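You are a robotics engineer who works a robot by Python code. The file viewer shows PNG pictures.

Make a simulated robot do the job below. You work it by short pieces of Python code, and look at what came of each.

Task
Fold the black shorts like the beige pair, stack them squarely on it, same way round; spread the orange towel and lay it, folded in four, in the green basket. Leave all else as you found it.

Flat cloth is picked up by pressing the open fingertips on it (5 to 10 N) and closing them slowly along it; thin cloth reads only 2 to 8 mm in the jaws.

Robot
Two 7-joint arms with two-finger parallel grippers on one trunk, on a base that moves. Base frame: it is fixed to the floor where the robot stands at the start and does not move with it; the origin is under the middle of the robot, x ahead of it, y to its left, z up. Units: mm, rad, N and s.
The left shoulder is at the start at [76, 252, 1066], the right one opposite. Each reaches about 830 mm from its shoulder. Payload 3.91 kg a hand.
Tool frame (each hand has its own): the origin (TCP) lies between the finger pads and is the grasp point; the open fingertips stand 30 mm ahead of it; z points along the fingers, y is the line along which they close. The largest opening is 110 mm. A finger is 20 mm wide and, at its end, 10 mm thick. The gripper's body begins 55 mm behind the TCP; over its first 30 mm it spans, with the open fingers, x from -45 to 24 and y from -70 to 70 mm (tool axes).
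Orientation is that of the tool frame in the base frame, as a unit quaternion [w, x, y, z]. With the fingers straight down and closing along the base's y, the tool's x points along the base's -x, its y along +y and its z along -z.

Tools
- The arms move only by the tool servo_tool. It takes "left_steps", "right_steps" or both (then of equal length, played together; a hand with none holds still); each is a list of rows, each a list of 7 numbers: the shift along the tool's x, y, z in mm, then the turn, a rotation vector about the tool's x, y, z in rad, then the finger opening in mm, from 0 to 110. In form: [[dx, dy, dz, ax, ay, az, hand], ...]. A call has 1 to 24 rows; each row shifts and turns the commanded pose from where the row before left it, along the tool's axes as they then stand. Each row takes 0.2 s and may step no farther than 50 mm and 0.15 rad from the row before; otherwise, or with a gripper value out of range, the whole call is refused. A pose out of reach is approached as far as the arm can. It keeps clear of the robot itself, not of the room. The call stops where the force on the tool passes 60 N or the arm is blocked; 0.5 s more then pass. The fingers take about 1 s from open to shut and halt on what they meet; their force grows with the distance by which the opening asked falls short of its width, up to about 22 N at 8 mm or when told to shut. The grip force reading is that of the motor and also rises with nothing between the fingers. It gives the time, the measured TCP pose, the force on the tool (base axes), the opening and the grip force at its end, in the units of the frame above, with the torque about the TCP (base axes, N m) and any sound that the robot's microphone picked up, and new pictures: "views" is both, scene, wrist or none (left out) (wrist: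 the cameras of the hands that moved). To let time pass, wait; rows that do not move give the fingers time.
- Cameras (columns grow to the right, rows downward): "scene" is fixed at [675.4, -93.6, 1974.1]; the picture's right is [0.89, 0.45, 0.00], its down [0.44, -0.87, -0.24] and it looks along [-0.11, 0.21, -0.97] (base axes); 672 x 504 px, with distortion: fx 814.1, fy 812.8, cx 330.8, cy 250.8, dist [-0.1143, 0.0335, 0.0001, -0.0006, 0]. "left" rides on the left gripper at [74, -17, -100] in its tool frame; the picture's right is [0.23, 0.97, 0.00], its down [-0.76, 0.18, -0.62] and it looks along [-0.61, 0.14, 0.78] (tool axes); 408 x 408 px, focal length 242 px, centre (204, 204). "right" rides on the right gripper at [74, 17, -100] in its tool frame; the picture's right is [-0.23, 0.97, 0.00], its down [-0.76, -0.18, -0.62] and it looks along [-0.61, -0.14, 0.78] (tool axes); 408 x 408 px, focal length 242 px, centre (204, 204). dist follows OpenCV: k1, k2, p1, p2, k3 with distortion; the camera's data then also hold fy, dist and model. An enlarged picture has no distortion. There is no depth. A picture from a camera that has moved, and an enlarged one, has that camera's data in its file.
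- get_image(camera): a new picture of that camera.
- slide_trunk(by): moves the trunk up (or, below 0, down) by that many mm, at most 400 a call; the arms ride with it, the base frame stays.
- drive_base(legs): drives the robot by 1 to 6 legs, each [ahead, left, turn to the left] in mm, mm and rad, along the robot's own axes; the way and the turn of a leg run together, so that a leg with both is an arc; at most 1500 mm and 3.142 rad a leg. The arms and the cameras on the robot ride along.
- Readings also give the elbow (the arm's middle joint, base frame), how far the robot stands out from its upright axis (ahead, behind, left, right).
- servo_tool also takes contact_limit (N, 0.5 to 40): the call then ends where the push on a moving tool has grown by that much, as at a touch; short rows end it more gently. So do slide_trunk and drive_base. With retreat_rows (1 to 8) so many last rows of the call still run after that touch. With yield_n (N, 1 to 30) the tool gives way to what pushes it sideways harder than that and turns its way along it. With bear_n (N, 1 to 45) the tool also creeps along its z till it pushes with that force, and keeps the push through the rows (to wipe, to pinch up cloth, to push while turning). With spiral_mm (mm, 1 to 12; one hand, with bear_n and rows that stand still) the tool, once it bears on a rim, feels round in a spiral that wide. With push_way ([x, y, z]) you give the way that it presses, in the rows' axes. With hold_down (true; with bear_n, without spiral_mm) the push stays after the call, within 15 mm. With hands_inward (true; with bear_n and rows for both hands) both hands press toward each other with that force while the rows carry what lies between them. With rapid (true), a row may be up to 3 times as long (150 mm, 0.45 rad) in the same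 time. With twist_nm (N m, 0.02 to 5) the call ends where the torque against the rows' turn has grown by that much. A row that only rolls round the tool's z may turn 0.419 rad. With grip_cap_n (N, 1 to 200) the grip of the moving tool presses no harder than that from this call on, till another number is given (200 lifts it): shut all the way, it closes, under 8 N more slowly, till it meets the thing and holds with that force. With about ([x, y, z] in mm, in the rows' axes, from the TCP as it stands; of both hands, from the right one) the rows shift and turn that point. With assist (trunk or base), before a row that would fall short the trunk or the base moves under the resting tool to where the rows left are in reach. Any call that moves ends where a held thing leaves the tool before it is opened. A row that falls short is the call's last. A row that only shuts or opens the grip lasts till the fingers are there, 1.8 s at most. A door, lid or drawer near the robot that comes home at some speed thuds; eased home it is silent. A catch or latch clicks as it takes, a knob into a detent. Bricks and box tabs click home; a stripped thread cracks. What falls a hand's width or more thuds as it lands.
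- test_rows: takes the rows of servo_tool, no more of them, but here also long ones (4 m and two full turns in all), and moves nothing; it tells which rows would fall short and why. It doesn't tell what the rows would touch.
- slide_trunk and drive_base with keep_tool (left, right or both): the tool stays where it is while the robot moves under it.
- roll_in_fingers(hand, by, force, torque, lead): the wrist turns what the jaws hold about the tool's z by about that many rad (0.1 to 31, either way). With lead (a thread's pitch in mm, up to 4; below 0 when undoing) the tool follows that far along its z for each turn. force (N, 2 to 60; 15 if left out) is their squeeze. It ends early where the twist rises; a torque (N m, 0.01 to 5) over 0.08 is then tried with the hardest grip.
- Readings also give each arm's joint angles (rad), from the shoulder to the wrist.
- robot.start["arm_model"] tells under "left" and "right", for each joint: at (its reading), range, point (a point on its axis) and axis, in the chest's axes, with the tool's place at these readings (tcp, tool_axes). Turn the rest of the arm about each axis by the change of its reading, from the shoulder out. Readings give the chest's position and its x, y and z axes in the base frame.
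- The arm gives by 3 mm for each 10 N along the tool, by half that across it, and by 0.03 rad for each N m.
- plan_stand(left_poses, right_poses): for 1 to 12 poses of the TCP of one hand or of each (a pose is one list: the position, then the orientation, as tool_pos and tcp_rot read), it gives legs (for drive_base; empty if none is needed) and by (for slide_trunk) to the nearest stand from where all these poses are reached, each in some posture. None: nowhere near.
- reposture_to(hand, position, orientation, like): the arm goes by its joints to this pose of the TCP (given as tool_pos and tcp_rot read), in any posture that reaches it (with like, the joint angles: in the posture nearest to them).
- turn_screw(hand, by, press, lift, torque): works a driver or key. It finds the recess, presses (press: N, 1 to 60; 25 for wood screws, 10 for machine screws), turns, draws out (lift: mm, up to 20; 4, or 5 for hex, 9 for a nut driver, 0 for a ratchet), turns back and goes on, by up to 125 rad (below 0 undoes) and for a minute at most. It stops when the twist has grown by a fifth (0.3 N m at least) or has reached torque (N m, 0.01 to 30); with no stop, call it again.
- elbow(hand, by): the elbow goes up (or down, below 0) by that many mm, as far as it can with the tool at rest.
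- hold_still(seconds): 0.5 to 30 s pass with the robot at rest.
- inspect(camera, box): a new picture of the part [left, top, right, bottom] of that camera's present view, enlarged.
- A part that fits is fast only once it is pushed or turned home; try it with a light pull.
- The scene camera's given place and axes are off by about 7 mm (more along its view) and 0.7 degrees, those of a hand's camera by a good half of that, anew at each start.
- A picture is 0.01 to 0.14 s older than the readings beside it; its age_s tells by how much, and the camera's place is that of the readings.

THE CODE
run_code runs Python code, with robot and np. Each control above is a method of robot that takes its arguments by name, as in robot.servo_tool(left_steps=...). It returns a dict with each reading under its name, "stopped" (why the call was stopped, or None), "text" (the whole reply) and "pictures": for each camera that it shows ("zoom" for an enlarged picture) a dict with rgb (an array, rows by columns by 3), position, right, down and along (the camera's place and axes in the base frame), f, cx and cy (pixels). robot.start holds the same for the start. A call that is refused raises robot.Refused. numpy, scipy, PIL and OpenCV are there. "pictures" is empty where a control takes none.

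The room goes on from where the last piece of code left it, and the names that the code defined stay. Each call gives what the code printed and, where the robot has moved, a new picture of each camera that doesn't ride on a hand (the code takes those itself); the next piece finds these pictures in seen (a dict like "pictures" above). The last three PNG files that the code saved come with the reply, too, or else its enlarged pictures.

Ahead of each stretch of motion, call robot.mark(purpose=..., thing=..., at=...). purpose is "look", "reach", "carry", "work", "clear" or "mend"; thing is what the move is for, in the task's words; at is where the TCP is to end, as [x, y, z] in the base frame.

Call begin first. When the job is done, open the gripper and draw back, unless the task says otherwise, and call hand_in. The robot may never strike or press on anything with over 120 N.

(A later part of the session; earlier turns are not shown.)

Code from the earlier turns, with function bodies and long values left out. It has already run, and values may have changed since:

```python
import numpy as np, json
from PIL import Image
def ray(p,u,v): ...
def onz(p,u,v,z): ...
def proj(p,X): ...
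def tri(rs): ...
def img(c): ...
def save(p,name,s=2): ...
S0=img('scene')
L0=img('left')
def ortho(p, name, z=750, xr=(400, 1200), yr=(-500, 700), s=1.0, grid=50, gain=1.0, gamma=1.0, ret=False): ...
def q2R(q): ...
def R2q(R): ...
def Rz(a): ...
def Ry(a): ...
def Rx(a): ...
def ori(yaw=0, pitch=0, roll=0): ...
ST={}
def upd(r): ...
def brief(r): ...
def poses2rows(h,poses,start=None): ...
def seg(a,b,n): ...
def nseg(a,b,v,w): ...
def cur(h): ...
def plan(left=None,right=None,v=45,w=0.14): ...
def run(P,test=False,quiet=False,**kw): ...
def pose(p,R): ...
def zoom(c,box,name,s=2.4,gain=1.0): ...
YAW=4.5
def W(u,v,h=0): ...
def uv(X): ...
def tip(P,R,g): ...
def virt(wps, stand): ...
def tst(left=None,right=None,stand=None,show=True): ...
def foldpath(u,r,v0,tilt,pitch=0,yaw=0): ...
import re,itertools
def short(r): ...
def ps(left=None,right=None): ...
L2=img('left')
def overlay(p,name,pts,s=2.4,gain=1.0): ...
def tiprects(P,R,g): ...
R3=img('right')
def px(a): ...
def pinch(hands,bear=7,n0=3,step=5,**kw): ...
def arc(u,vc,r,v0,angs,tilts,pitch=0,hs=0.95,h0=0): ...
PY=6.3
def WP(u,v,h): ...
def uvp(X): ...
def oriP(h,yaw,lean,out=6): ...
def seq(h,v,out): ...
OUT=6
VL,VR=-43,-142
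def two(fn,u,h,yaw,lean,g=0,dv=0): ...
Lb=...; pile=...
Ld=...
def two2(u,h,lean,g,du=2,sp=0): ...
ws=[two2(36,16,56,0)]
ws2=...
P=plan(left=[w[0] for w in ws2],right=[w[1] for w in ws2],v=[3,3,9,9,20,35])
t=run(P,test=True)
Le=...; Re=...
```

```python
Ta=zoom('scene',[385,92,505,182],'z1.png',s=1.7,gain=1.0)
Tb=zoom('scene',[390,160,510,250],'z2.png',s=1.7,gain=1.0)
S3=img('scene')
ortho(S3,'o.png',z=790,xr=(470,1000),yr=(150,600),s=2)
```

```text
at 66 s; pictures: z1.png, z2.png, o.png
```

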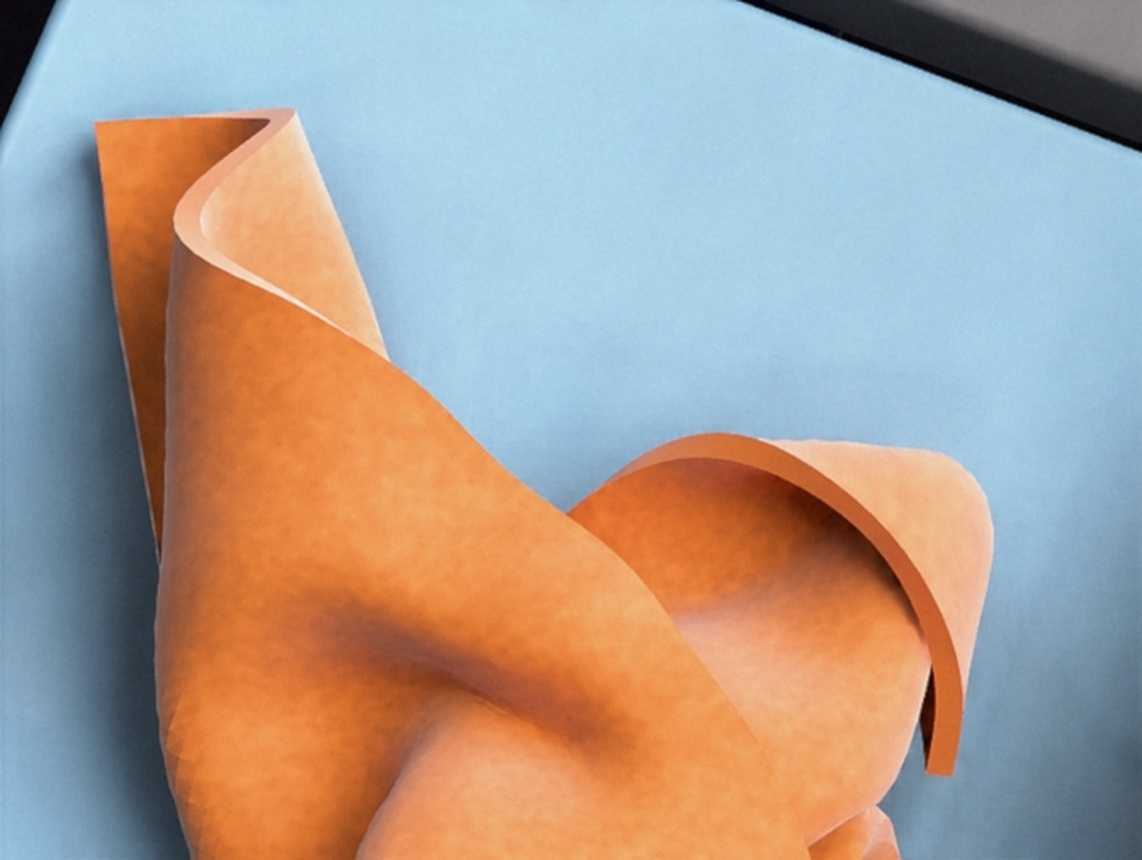

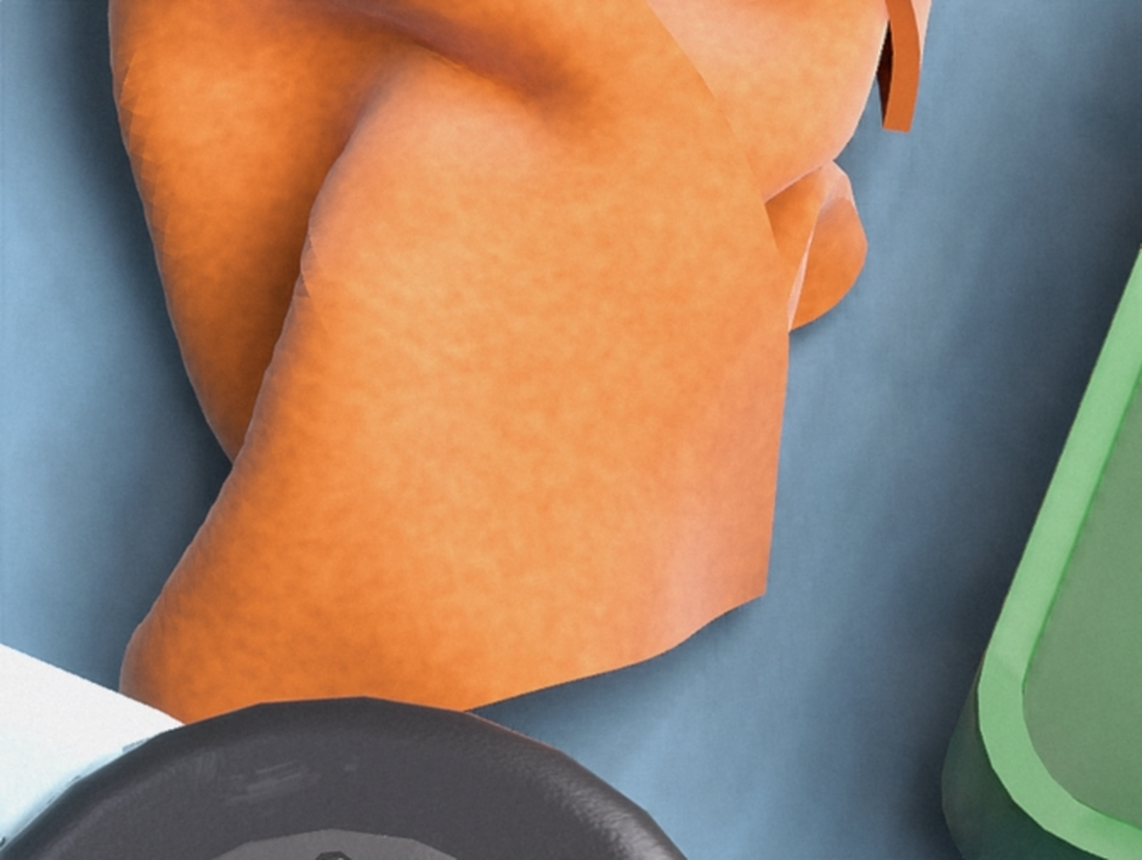

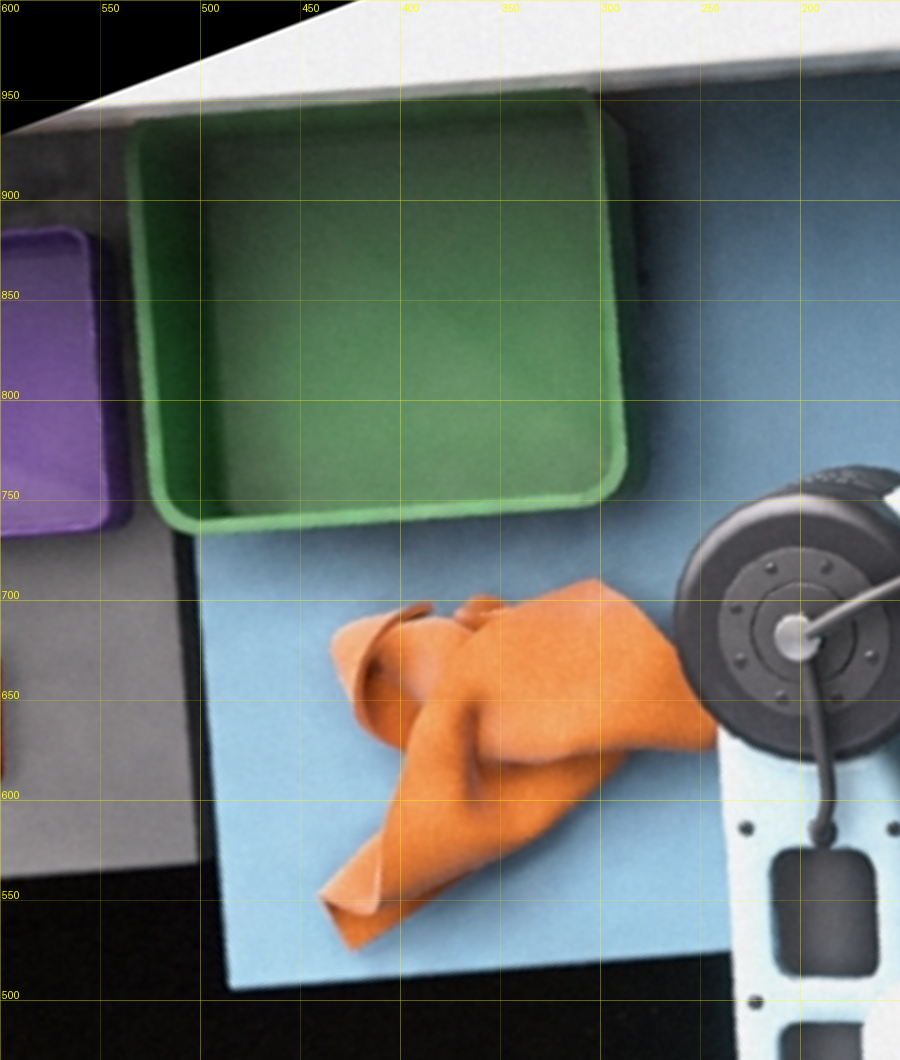

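```python
def zr(Z,a,s): return ray(Z,(a[0]+0.5)/s-0.5,(a[1]+0.5)/s-0.5)
def rayline(r,z0=779,z1=860):
    o,d=r; return np.array([o+d*(z-o[2])/d[2] for z in np.arange(z0,z1+1,20)])
pts={'c1':zr(Ta,(96,123),1.7),'b1':zr(Ta,(290,110),1.7),'b2':zr(Ta,(176,225),1.7),'c3':zr(Tb,(766,595),1.7),'e':zr(Tb,(788,333),1.7),'c2':zr(Ta,(940,774),1.7),'tipR':ray(S0,405,235)}
def ov2(p,name,s=2.4,gain=1):
    L=[]
    for r in pts.values():
        l=rayline(r); L.append(l); L+= [x for x in l]
    overlay(p,name,L,s=s,gain=gain)
ov2(L0,'l1.png',gain=0.9); ov2(L2,'l2.png',gain=0.8); ov2(R3,'r1.png')
for n,r in pts.items(): print(n,rayline(r)[[0,2,4]].round(0).tolist())
```

```text
c1 [[524.0, 429.0, 779.0], [529.0, 412.0, 819.0], [534.0, 394.0, 859.0]]
b1 [[552.0, 446.0, 779.0], [556.0, 428.0, 819.0], [560.0, 410.0, 859.0]]
b2 [[544.0, 418.0, 779.0], [548.0, 401.0, 819.0], [553.0, 384.0, 859.0]]
c3 [[713.0, 306.0, 779.0], [711.0, 292.0, 819.0], [710.0, 279.0, 859.0]]
e [[697.0, 348.0, 779.0], [696.0, 333.0, 819.0], [696.0, 318.0, 859.0]]
c2 [[699.0, 388.0, 779.0], [698.0, 372.0, 819.0], [697.0, 356.0, 859.0]]
tipR [[631.0, 242.0, 779.0], [633.0, 230.0, 819.0], [634.0, 219.0, 859.0]]
at 66 s; pictures: l1.png, l2.png, r1.png
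```

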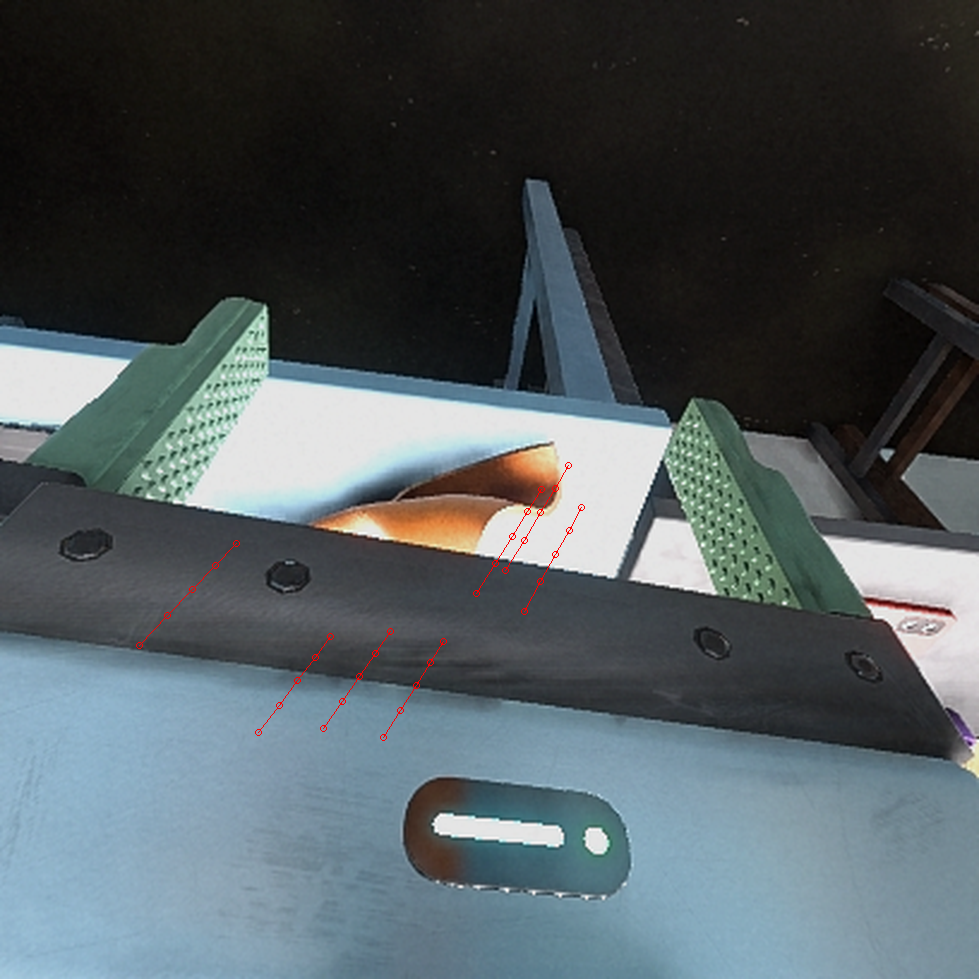

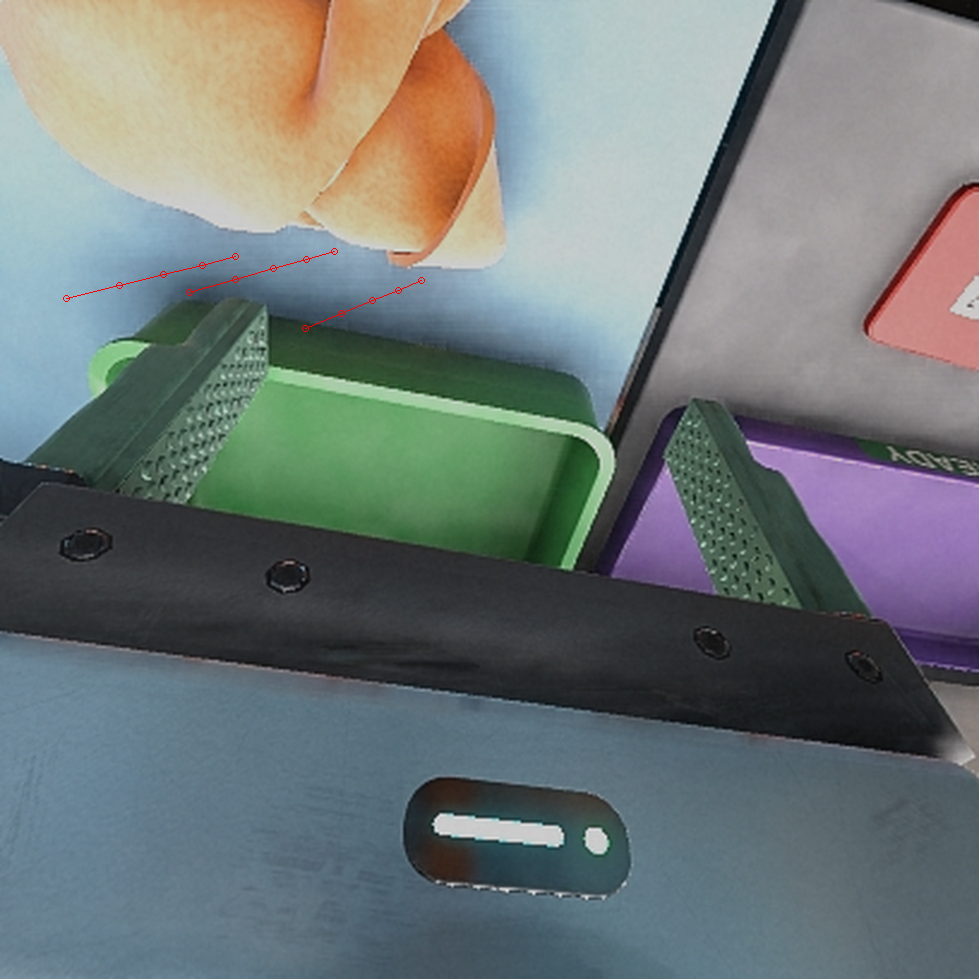

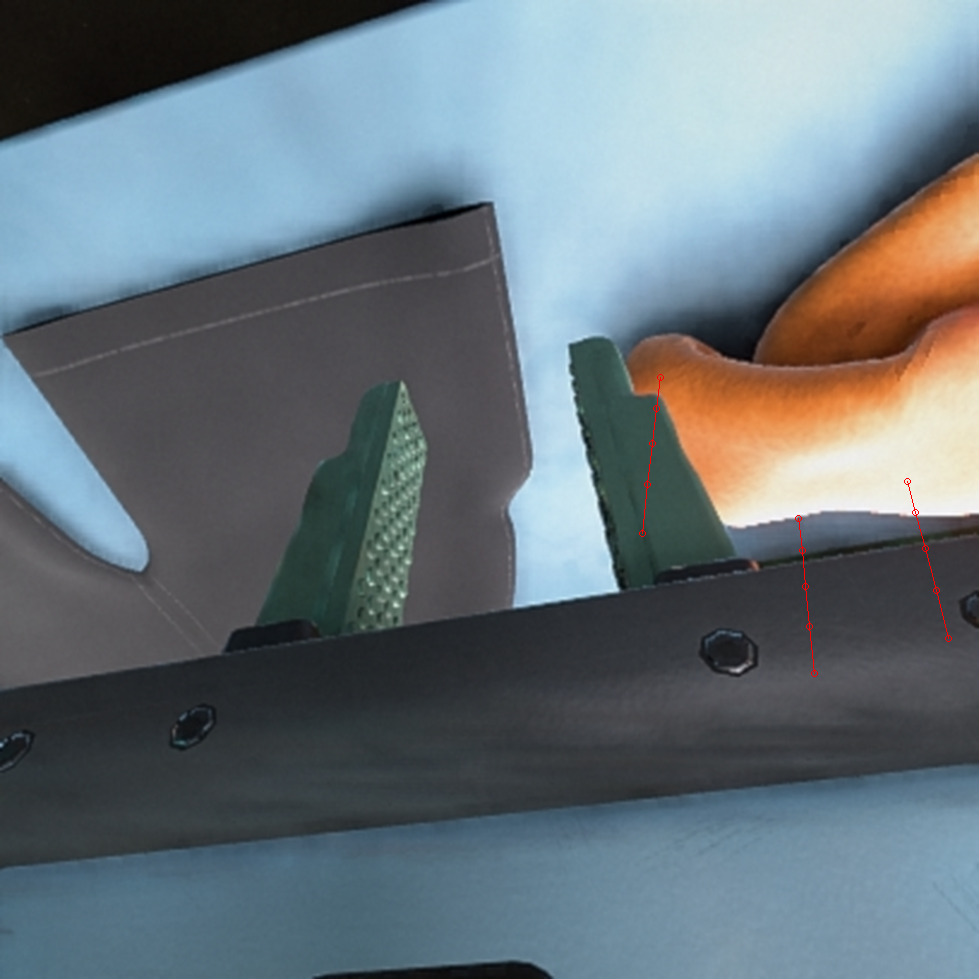

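```python
print('c1 L0',onz(L0,*px((554+8,443+14)),783).round(),'c2 L2',onz(L2,*px((390+8,256+14)),790).round())
gL=np.array([523,416,0.]); gR=np.array([681,307,0.])
wl=[tip(gL+[0,0,880],ori(31),34),tip(gL+[0,0,783],ori(31),34),tip([580,440,950],ori(-20),0),tip([640,420,1120],ori(-80),0)]
wr=[tip(gR+[0,0,880],ori(110),40),tip(gR+[0,0,783],ori(110),40),tip([680,250,950],ori(105),0),tip([660,150,1120],ori(100),0)]
pre_l=[(ST['left'][0],ST['left'][1],50)];pre_r=[(ST['right'][0],ST['right'][1],50)]
for x in(220,250,280):
    for hd in(4.2,15):
        ok=[]
        for y in range(100,400,40):
            s=short(tst(left=wl,right=wr,stand=(x,y,hd),show=False))
            ok.append((y,round(s[0]),[ (a[0][0],a[1]) for a in s[1]]))
        print(x,hd,ok)
```

```text
c1 L0 [516. 423. 783.] c2 L2 [693. 378. 790.]
220 4.2 [(100, 153, [('l', '2'), ('r', '1, 2, 3')]), (140, 56, [('l', '1, 2')]), (180, 52, [('l', '1, 2')]), (220, 107, [('l', '2')]), (260, 0, []), (300, 0, []), (340, 0, []), (380, 0, [])]
220 15 [(100, 0, []), (140, 0, []), (180, 0, []), (220, 0, []), (260, 0, []), (300, 0, []), (340, 0, []), (380, 13, [('r', '4')])]
250 4.2 [(100, 249, [('l', '1, 2, 3'), ('r', '1, 2')]), (140, 188, [('l', '1, 2, 3')]), (180, 156, [('l', '1, 2, 3')]), (220, 115, [('l', '1, 2, 3')]), (260, 78, [('l', '1, 2, 3')]), (300, 0, []), (340, 0, []), (380, 0, [])]
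250 15 [(100, 0, []), (140, 17, [('r', '4')]), (180, 0, []), (220, 0, []), (260, 0, []), (300, 0, []), (340, 0, []), (380, 66, [('l', '4'), ('r', '4')])]
280 4.2 [(100, 336, [('l', '1, 2, 3'), ('r', '1, 2')]), (140, 303, [('l', '1, 2, 3'), ('r', '4')]), (180, 262, [('l', '1, 2, 3'), ('r', '4')]), (220, 233, [('l', '1, 2, 3'), ('r', '4')]), (260, 187, [('l', '1, 2, 3'), ('r', '4')]), (300, 96, [('l', '1, 2, 3, 4')]), (340, 56, [('l', '1, 4')]), (380, 75, [('l', '1, 3, 4')])]
280 15 [(100, 114, [('l', '1, 2, 3'), ('r', '4')]), (140, 143, [('l', '1, 2, 3'), ('r', '4')]), (180, 142, [('l', '1, 2, 3'), ('r', '4')]), (220, 57, [('l', '1, 2, 3')]), (260, 0, []), (300, 0, []), (340, 68, [('l', '4')]), (380, 92, [('l', '1, 4'), ('r', '4')])]
at 66 s; pictures: scene
```

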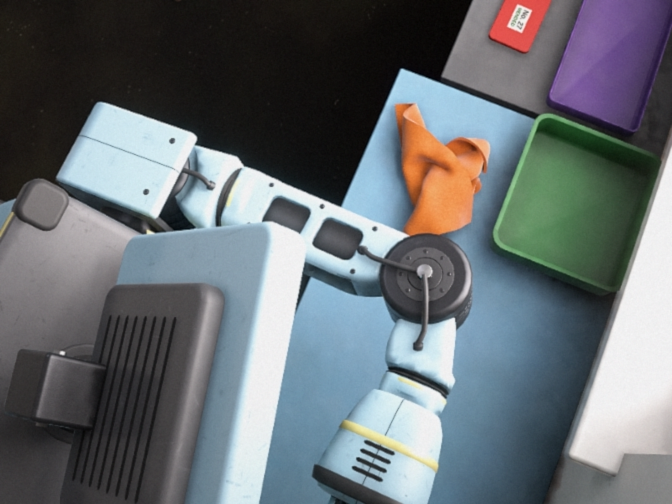

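```python
VC=45
def pair(u,h,lean,half,g=0,out=0,vc=None,yaw=YAW,dz=4):
    vc=VC if vc is None else vc
    Uq=Rz(yaw)@np.array([1.,0,0]);Vq=Rz(yaw)@np.array([0,1.,0]); c=W(0,vc,h)+u*Uq
    return tip(c+half*Vq+[0,0,dz],oriP('left',yaw,lean,out),g),tip(c-half*Vq,oriP('right',yaw,lean,out),g)
sp=[pair(150,310,15,135),pair(100,220,20,135),pair(0,130,28,135),pair(-110,25,36,135),pair(-145,40,25,135)]
f1=[pair(10,5,0,95),pair(10,160,0,95),pair(130,130,35,95),pair(-10,20,52,95),pair(-45,25,48,95)]
for st in[(215,100,15),(235,110,15),(250,100,15),(200,50,4.5),(225,50,4.5),(250,50,4.5)]:
    a=short(tst(left=[w[0] for w in sp],right=[w[1] for w in sp],stand=st,show=False)); b=short(tst(left=[w[0] for w in f1],right=[w[1] for w in f1],stand=st,show=False))
    print(st,a,b)
```

```text
(215, 100, 15) (233.4, [('left', '1', " meet the robot's body", '16.0', '0.017'), ('right', '4, 5', '(1 is at the shoulder)', '156.0', '0.14')]) (107.0, [('right', '4, 5', '(1 is at the shoulder)', '66.0', '0.105')])
(235, 110, 15) (53.4, [('right', '3, 4, 5', '(1 is at the shoulder)', '20.0', '0.017')]) (143.0, [('right', '4, 5', '(1 is at the shoulder)', '95.0', '0.14')])
(250, 100, 15) (69.0, [('right', '3, 4, 5', '(1 is at the shoulder)', '32.0', '0.035')]) (161.4, [('right', '4, 5', '(1 is at the shoulder)', '110.0', '0.157')])
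(200, 50, 4.5) (135.4, [('left', '4, 5', '(1 is at the shoulder)', '10.0', '0.017'), ('right', '4, 5', '(1 is at the shoulder)', '68.0', '0.07')]) (0, '')
(225, 50, 4.5) (217.8, [('left', '4, 5', '(1 is at the shoulder)', '52.0', '0.052'), ('right', '4, 5', '(1 is at the shoulder)', '98.0', '0.087')]) (19.4, [('right', '5', '(1 is at the shoulder)', '6.0', '0.017')])
(250, 50, 4.5) (292.8, [('left', '4, 5', '(1 is at the shoulder)', '86.0', '0.087'), ('right', '4, 5', '(1 is at the shoulder)', '125.0', '0.122')]) (49.4, [('right', '5', '(1 is at the shoulder)', '29.0', '0.052')])
at 66 s; pictures: scene
```

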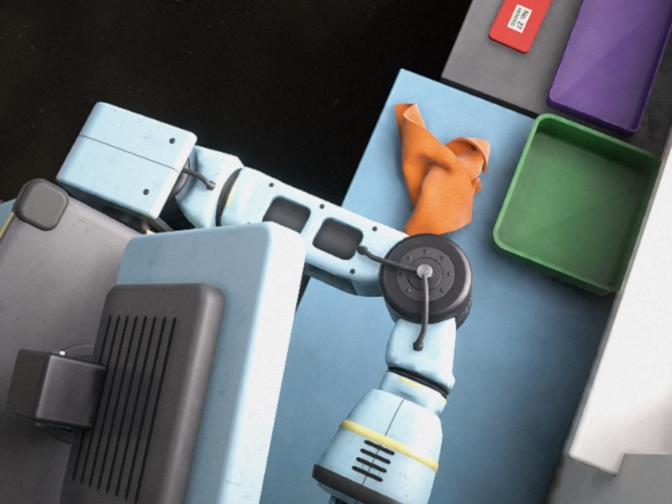

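```python
sp=[pair(150,310,32,135),pair(100,220,33,135),pair(0,130,35,135),pair(-110,25,38,135),pair(-145,40,30,135)]
wl=[tip(gL+[0,0,880],ori(31),34),tip(gL+[0,0,783],ori(31),34),tip([570,420,950],ori(-20),0)]
wr=[tip(gR+[0,0,880],ori(110),40),tip(gR+[0,0,783],ori(110),40),tip([660,210,950],ori(105),0)]
for st in itertools.product([120,150,180],[40,80,120,160],[4.5,12,20]):
    g=short(tst(left=wl,right=wr,stand=st,show=False))[0]
    a=short(tst(left=[w[0] for w in sp],right=[w[1] for w in sp],stand=st,show=False))[0]; b=short(tst(left=[w[0] for w in f1],right=[w[1] for w in f1],stand=st,show=False))[0]
    print(st,round(g),round(a),round(b))
```

```text
(120, 40, 4.5) 150 0 0
(120, 40, 12) 89 30 0
(120, 40, 20) 0 214 68
(120, 80, 4.5) 110 0 0
(120, 80, 12) 41 79 0
(120, 80, 20) 0 268 63
(120, 120, 4.5) 67 43 0
(120, 120, 12) 0 145 0
(120, 120, 20) 0 304 134
(120, 160, 4.5) 0 45 0
(120, 160, 12) 0 193 55
(120, 160, 20) 0 340 175
(150, 40, 4.5) 140 67 0
(150, 40, 12) 75 86 0
(150, 40, 20) 0 192 23
(150, 80, 4.5) 96 46 0
(150, 80, 12) 16 105 0
(150, 80, 20) 0 256 115
(150, 120, 4.5) 45 60 0
(150, 120, 12) 0 114 0
(150, 120, 20) 0 306 93
(150, 160, 4.5) 0 61 0
(150, 160, 12) 0 199 88
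(150, 160, 20) 0 342 162
(180, 40, 4.5) 132 138 0
(180, 40, 12) 67 133 0
(180, 40, 20) 0 181 29
(180, 80, 4.5) 87 98 0
(180, 80, 12) 0 147 36
(180, 80, 20) 0 73 74
(180, 120, 4.5) 36 109 0
(180, 120, 12) 0 153 56
(180, 120, 20) 0 149 199
(180, 160, 4.5) 0 112 16
(180, 160, 12) 0 153 29
(180, 160, 20) 0 195 197
at 66 s; pictures: scene
```

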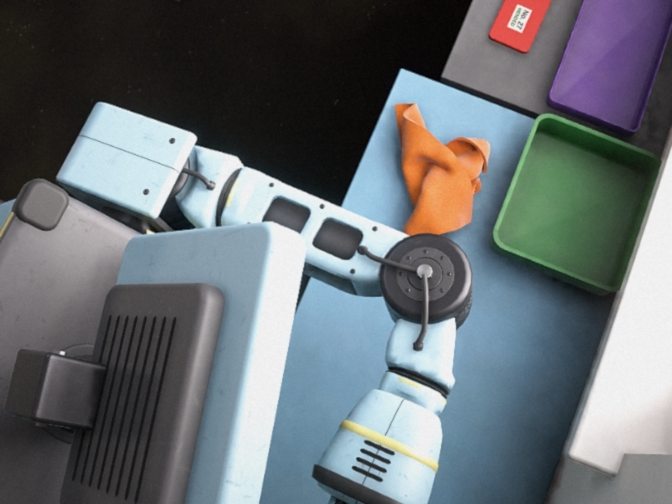

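```python
robot.mark(purpose='reach',thing='orange towel',at=[597,120,964])
r=upd(robot.drive_base(legs=[[-152,355,0]])); brief(r)
Lf=img('left');Rf=img('right')
hl=tip(gL+[-2,3,870],ori(31),30); hr=tip(gR+[3,-3,885],ori(110),44)
ml=(np.array([560,300,955.]),ori(-28,3),40); mr=(np.array([650,130,950.]),ori(103,3,-5),47)
P=plan(left=[ml,hl],right=[mr,hr])
t=run(P,test=True)
```

```text
t 70.1 stopped None
  left [594.8, 107.5, 964.1] z [ 0.21 -0.08 -0.97] y [0.97 0.11 0.2 ] F [0.4, 0.5, -0.2] w 49.6 gf 0.0 elb [503.2, 427.0, 1127.0] q [2.306, 0.07, -1.518, 1.634, 1.543, -1.525, 0.033]
  right [607.3, -47.4, 958.7] z [ 0.2   0.12 -0.97] y [-0.97 -0.09 -0.21] F [0.1, 0.0, 0.0] w 49.6 gf 0.1 elb [430.0, -343.0, 1098.9] q [2.278, 1.009, -1.497, 2.117, 1.602, -1.506, -0.487]
   trunk travel left (down, up): [-330.0, 184.0] | robot x, y, heading: [113.5, 151.7, 0.069] | stands out: [520.0, 310.0, 320.0, 580.0] | chest position: [176.3, 157.3, 1077.3]
16 rows: right hand would fall short: row 16 (row 16: the arm would meet the robot's body; short by 7.0 mm and 0.0 rad; no clear posture reaches the last pose from here; it does with the base 100.0 mm ahead and 0.0 to the left and the trunk moved by 150.0; with assist the robot looks for a place from which the rows are in reach)
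at 70 s; pictures: scene
```

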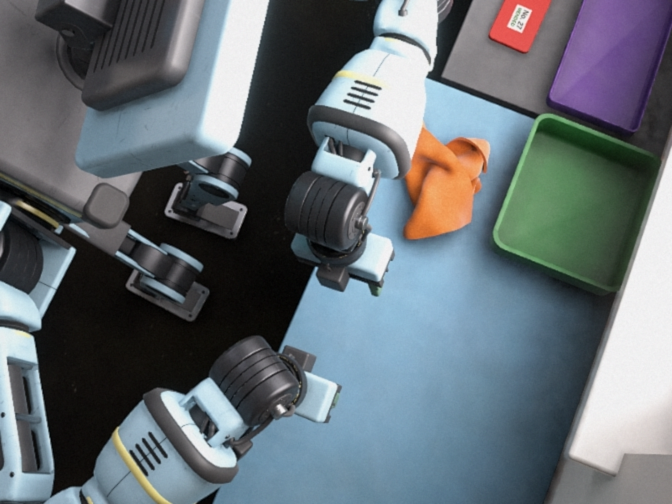

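```python
hr=tip(gR+[3,-3,885],ori(110,8),44)
tst(right=[mr,hr,tip(gR+[8,5,781],ori(110,8),44)])
P=plan(left=[ml,hl],right=[mr,hr])
t=run(P,test=True)
if 'every row' in t['text']:
    robot.mark(purpose='reach',thing='orange towel',at=[float(x) for x in hr[0].round()])
    r=run(P)
    Lg=img('left');Rg=img('right')
    overlay(Lg,'l1.png',tiprects(gL+[0,0,783],hl[1],30),gain=0.9); overlay(Rg,'r1.png',tiprects(gR+[0,0,783],hr[1],44))
```

```text
None right hand would fall short: row 1, 2, 3 (row 1: the arm would meet the other arm; short by 33.0 mm and 0.035 rad; the last pose is in reach with the trunk moved by -250.0 mm; with assist the robot looks for a place from which the rows are in reach)
16 rows: every row is in reach
t 73.9 stopped None
  left [519.9, 418.9, 899.6] z [ 0.  0. -1.] y [-0.51  0.86  0.  ] F [0.1, 0.0, -0.1] w 29.8 gf 0.1 elb [363.0, 685.0, 1087.1] q [2.217, 0.984, -1.606, 2.192, 1.634, -1.573, 1.677]
  right [684.6, 300.7, 915.6] z [-0.05  0.13 -0.99] y [-0.94 -0.34 -0.  ] F [0.2, 0.1, 0.1] w 43.5 gf 0.0 elb [525.1, 19.2, 1084.9] q [2.173, -0.178, -1.524, 0.84, 1.677, -1.539, -0.826]
   left joints allow a turn about the tool's z of: [4.538, -1.222] | right joints allow a turn about the tool's z of: [3.84, -2.094] | trunk travel left (down, up): [-330.0, 184.0] | robot x, y, heading: [113.4, 151.8, 0.069] | stands out: [640.0, 310.0, 580.0, 320.0] | chest position: [175.7, 157.5, 1079.6]
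at 74 s; pictures: scene, l1.png, r1.png
```

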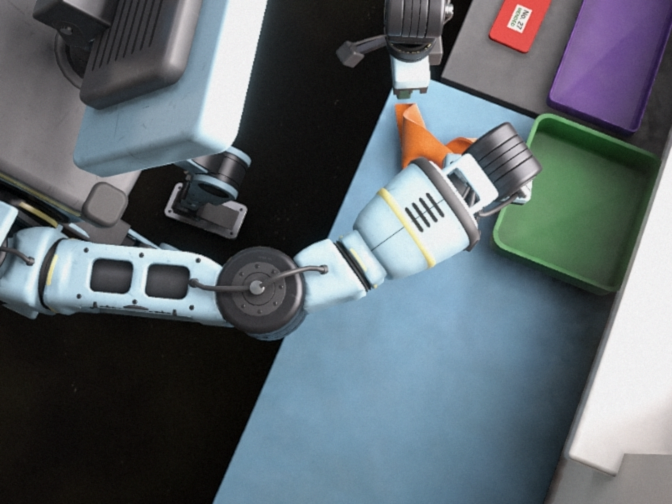

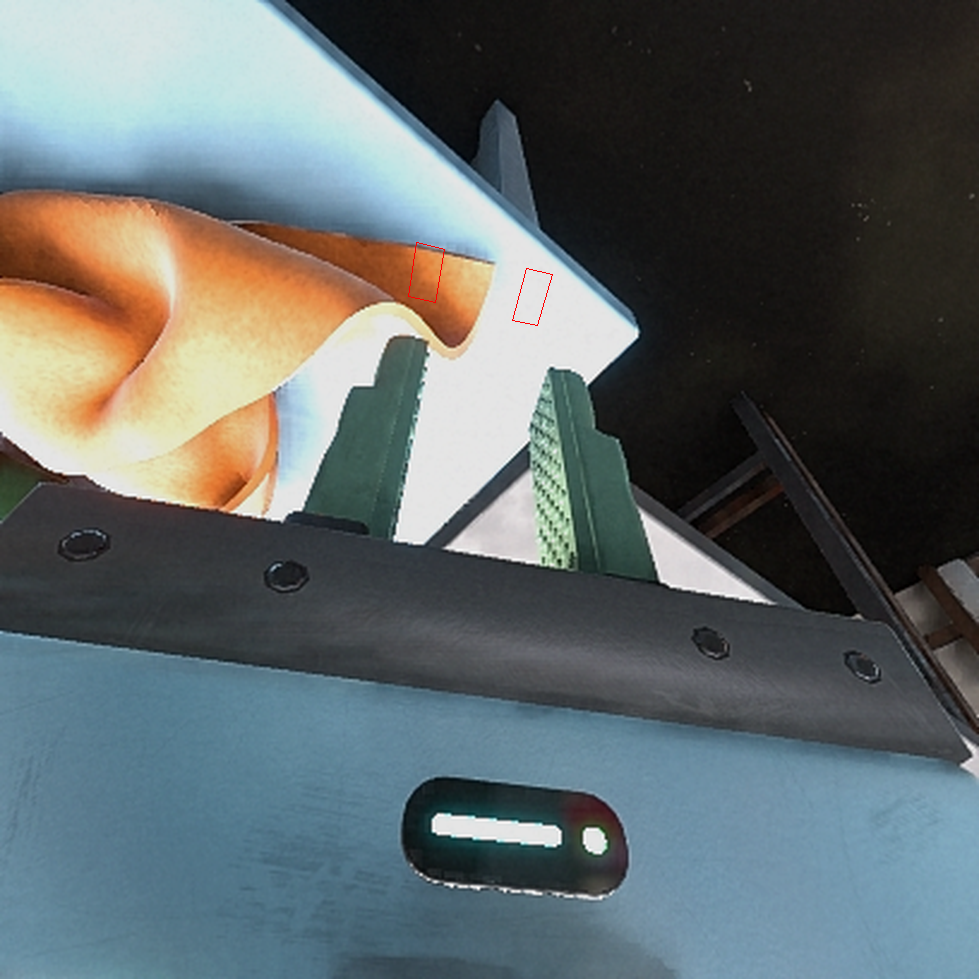

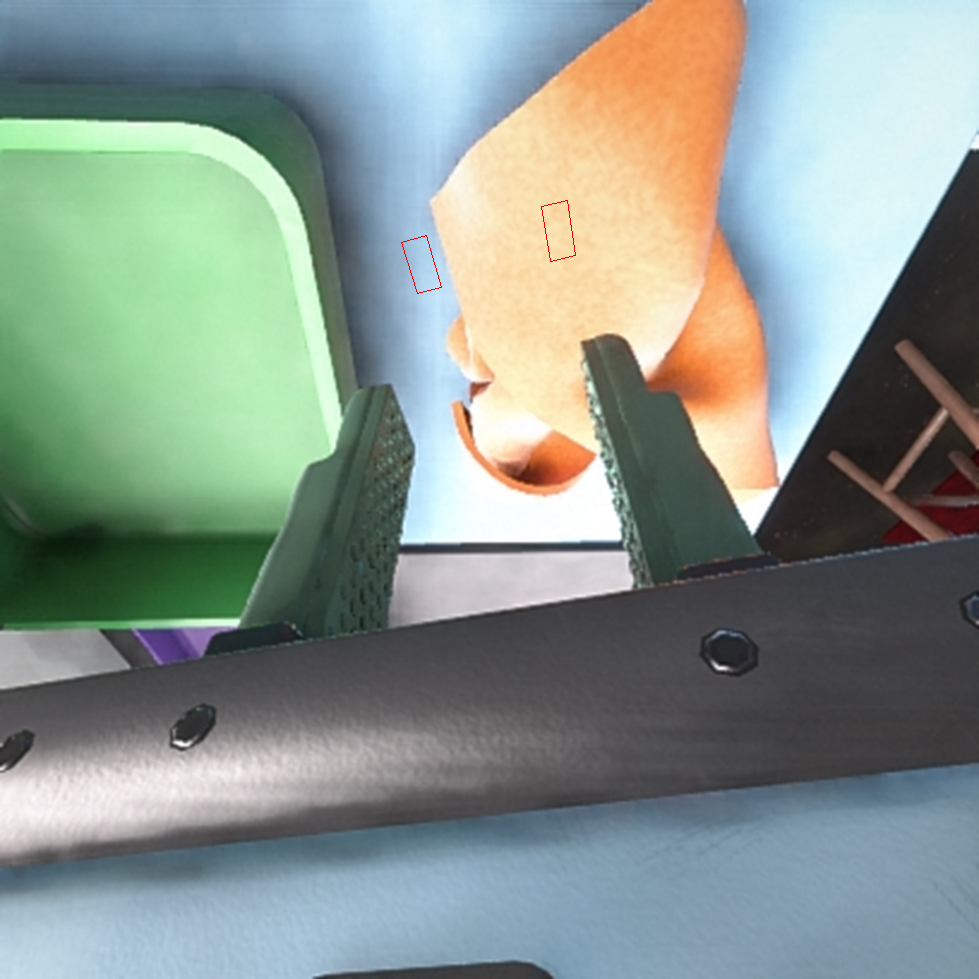

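```python
Za=zoom('left',[130,70,240,180],'l1.png',gain=1.1);Zb=zoom('right',[150,40,290,180],'r1.png',gain=1.1)
def sc(r,off=(-10,-6,0)): return (r[0]+np.array(off),r[1])
for n,a in[('c3',(431,203)),('e',(462,313)),('c2',(457,402))]:
    X,e=tri([ray(Rg,*px((a[0],a[1]+5))),sc(pts[n])]); print(n,X.round(),np.round(e,1),[onz(Rg,*px((a[0],a[1]+5)),z).round().tolist() for z in(783,800)])
print('c2 R+L2',tri([ray(Rg,*px((457,402+5))),ray(L2,*px((390+8,256+14)))]))
for n,a in[('c1',(494,264)),('b1',(452,357)),('b2',(392,303))]:
    X,e=tri([ray(Lg,*px((a[0]+8,a[1]+14))),sc(pts[n])]); print(n,X.round(),np.round(e,1),[onz(Lg,*px((a[0]+8,a[1]+14)),z).round().tolist() for z in(785,800)])
print('c1 L+L0',tri([ray(Lg,*px((494+8,264+14))),ray(L0,*px((554+8,443+14)))]))
print('table corner',onz(Lg,*px((638+8,335+14)),781).round(),onz(S0,401.5,68.5,779).round())
print('basket',[onz(Rg,*px(a),842).round().tolist() for a in[(0,120),(210,123),(290,210),(335,450)]],[onz(Rg,*px(a),779).round().tolist() for a in[(0,85),(260,92),(320,170),(355,385)]])
```

```text
c3 [706. 337. 668.] [0.1 0.1] [[704.0, 295.0, 783.0], [703.0, 288.0, 800.0]]
e [688. 347. 766.] [0.3 0.3] [[689.0, 337.0, 783.0], [689.0, 328.0, 800.0]]
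c2 [688. 376. 794.] [0.4 0.4] [[687.0, 384.0, 783.0], [688.0, 371.0, 800.0]]
c2 R+L2 (array([689.6105815 , 377.01152329, 794.25352415]), [np.float64(2.274882100280763), np.float64(2.2748821002803474)])
c1 [515. 419. 786.] [0.3 0.3] [[515.0, 420.0, 785.0], [511.0, 416.0, 800.0]]
b1 [545. 427. 806.] [0.3 0.3] [[553.0, 434.0, 785.0], [547.0, 429.0, 800.0]]
b2 [538. 396. 818.] [0.6 0.6] [[552.0, 402.0, 785.0], [546.0, 400.0, 800.0]]
c1 L+L0 (array([514.42454311, 420.57870315, 786.00193074]), [np.float64(1.2103319900870253), np.float64(1.2103319900870604)])
table corner [495. 482. 781.] [506. 490. 779.]
basket [[805.0, 264.0, 842.0], [756.0, 259.0, 842.0], [740.0, 277.0, 842.0], [734.0, 363.0, 842.0]] [[841.0, 273.0, 779.0], [760.0, 266.0, 779.0], [743.0, 287.0, 779.0], [735.0, 379.0, 779.0]]
at 74 s; pictures: l1.png, r1.png
```

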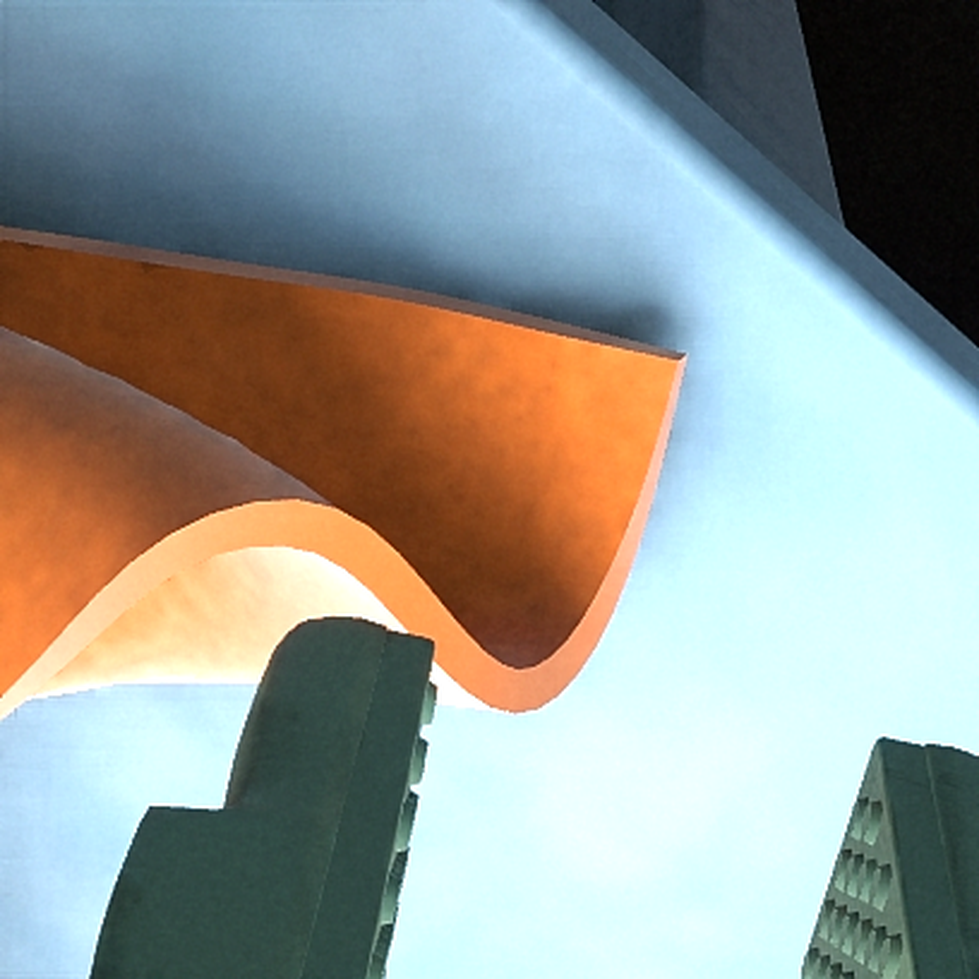

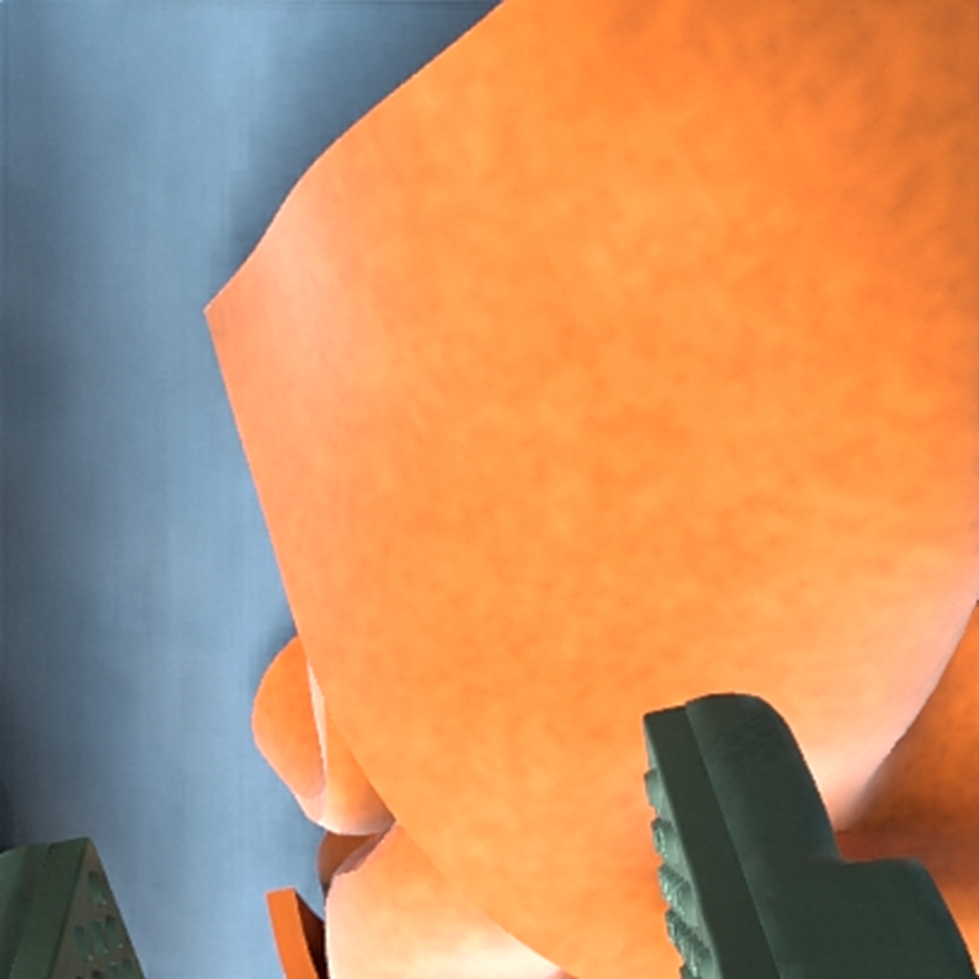

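```python
c1=np.array([515,420,0.]); a1=np.array([np.cos(np.radians(31)),np.sin(np.radians(31)),0]); b1=np.array([a1[1],-a1[0],0])
c3=np.array([704,295,0.]); a3=np.array([-0.342,0.94,0]); b3=np.array([-0.94,-0.342,0])
RL=ori(31);RR=ori(110,7)
wl=[tip(c1+6*a1+2*b1+[0,0,822],RL,30),tip(c1+6*a1+11*b1+[0,0,796],RL,34)]
wr=[tip(c3+8*a3+13*b3+[0,0,825],RR,36),tip(c3+8*a3+13*b3+[0,0,793],RR,36)]
P=plan(left=wl,right=wr,v=[28,14])
t=run(P,test=True)
if 'every row' in t['text']:
    robot.mark(purpose='reach',thing='orange towel',at=[float(x) for x in (wr[-1][0]-[0,0,10]).round()])
    run(P,quiet=True)
    r=run(plan(left=[tip(c1+6*a1+12*b1+[0,0,776],RL,34)],right=[tip(c3+8*a3+13*b3+[0,0,773],RR,36)],v=4),contact_limit=3)
    Za=zoom('left',[120,90,290,260],'l1.png',gain=1.1);Zb=zoom('right',[120,90,290,260],'r1.png',gain=1.1)
```

```text
6 rows: every row is in reach
t 76.8 stopped stopped in row 3 (right hand): the force on the tool changed by as much as was asked; the commanded pose now lies on the row's line, as far along as the tool got
  left [525.9, 413.8, 822.3] z [-0.  0. -1.] y [-0.51  0.86  0.  ] F [0.1, -0.1, 0.3] w 32.6 gf 0.1 elb [374.1, 678.8, 1054.1] q [2.089, 0.948, -1.703, 2.159, 1.457, -1.45, 1.689]
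  right [689.9, 295.1, 821.0] z [-0.05  0.12 -0.99] y [-0.94 -0.34  0.  ] F [0.7, 0.5, 2.8] w 35.4 gf 0.1 elb [524.0, 19.9, 1034.9] q [2.033, -0.178, -1.606, 0.812, 1.613, -1.414, -0.864]
   left joints allow a turn about the tool's z of: [4.712, -1.222] | right joints allow a turn about the tool's z of: [3.84, -2.094] | trunk travel left (down, up): [-330.0, 185.0] | robot x, y, heading: [113.4, 151.9, 0.069] | stands out: [650.0, 310.0, 570.0, 320.0] | chest position: [175.5, 158.1, 1077.1] | stopped in row 3 (right hand): the force on the tool changed by as much as was asked; the commanded pose now lies on the row's line, as far along as the tool got
at 77 s; pictures: scene, l1.png, r1.png
```

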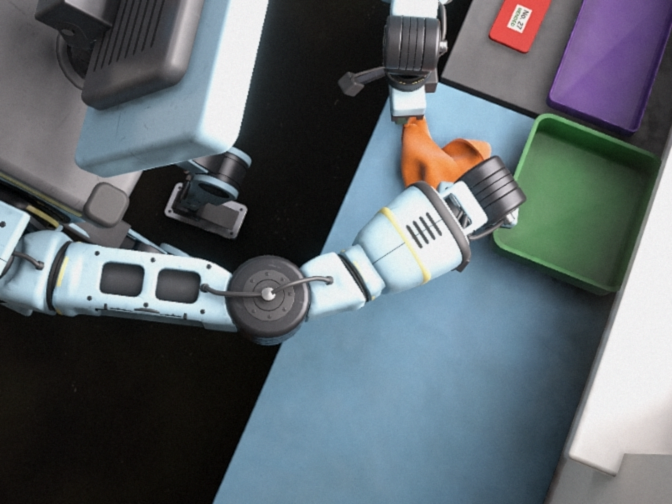

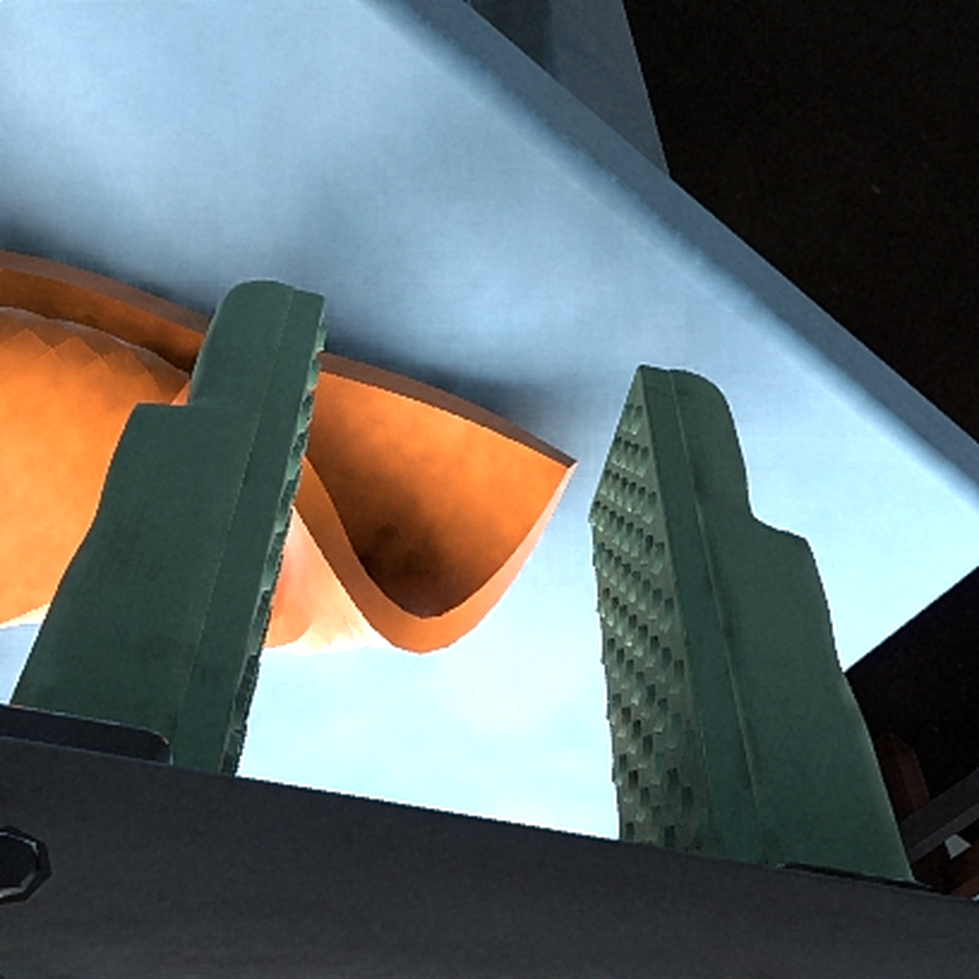

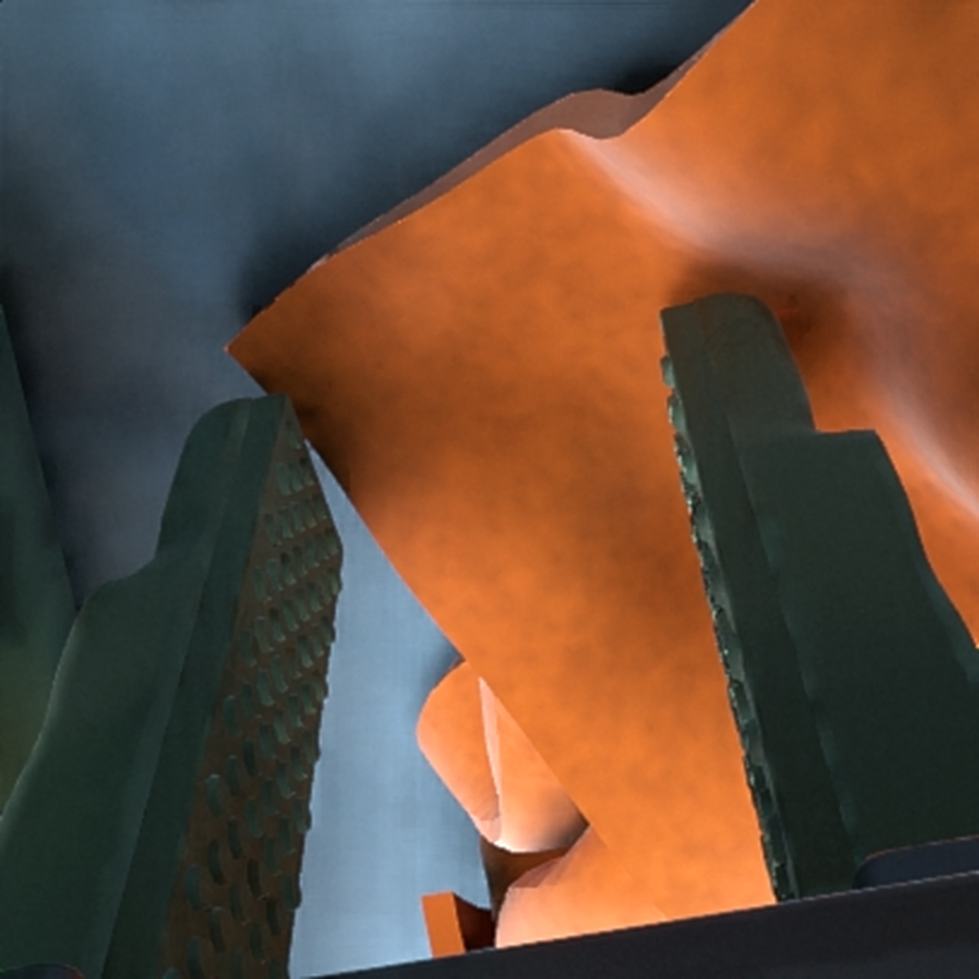

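```python
print(ST['r']['right_torque'],ST['r']['right_force'])
def zo(Z,a,z,s=2.4): return onz(Z,(a[0]+0.5)/s-0.5,(a[1]+0.5)/s-0.5,z)
for z in(783,791):
    print(z,'R corner',zo(Zb,(227,348+14),z).round(),'edge',zo(Zb,(465,660+14),z).round(),'side',zo(Zb,(560,130+14),z).round(),zo(Zb,(755,14),z).round(),'lobe',zo(Zb,(418,725+14),z).round())
print('R tips',[zo(Zb,(a[0],a[1]+14),791).round().tolist() for a in[(288,395),(342,555),(662,310)]])
for z in(785,790):
    print(z,'L corner',zo(Za,(577+19,462+34),z).round(),'side',zo(Za,(325+19,355+34),z).round(),'b1',zo(Za,(420+19,650+34),z+15).round())
print('L tips',[zo(Za,(a[0]+19,a[1]+34),792).round().tolist() for a in[(640,366),(592,515),(325,295)]])
Rh=img('right');Lh=img('left'); overlay(Rh,'r1.png',[],gain=1.5); overlay(Lh,'l1.png',[],gain=0.9)
```

```text
[-0.04, 0.04, 0.01] [0.7, 0.5, 2.8]
783 R corner [717. 294. 783.] edge [687. 340. 783.] side [686. 267. 783.] [670. 253. 783.] lobe [692. 354. 783.]
791 R corner [717. 289. 791.] edge [688. 332. 791.] side [687. 263. 791.] [672. 250. 791.] lobe [692. 344. 791.]
R tips [[710.0, 294.0, 791.0], [704.0, 316.0, 791.0], [674.0, 280.0, 791.0]]
785 L corner [524. 430. 785.] side [534. 400. 785.] b1 [548. 428. 800.]
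790 L corner [522. 428. 790.] side [532. 399. 790.] b1 [545. 425. 805.]
L tips [[509.0, 423.0, 792.0], [525.0, 433.0, 792.0], [526.0, 394.0, 792.0]]
at 77 s; pictures: r1.png, l1.png
```

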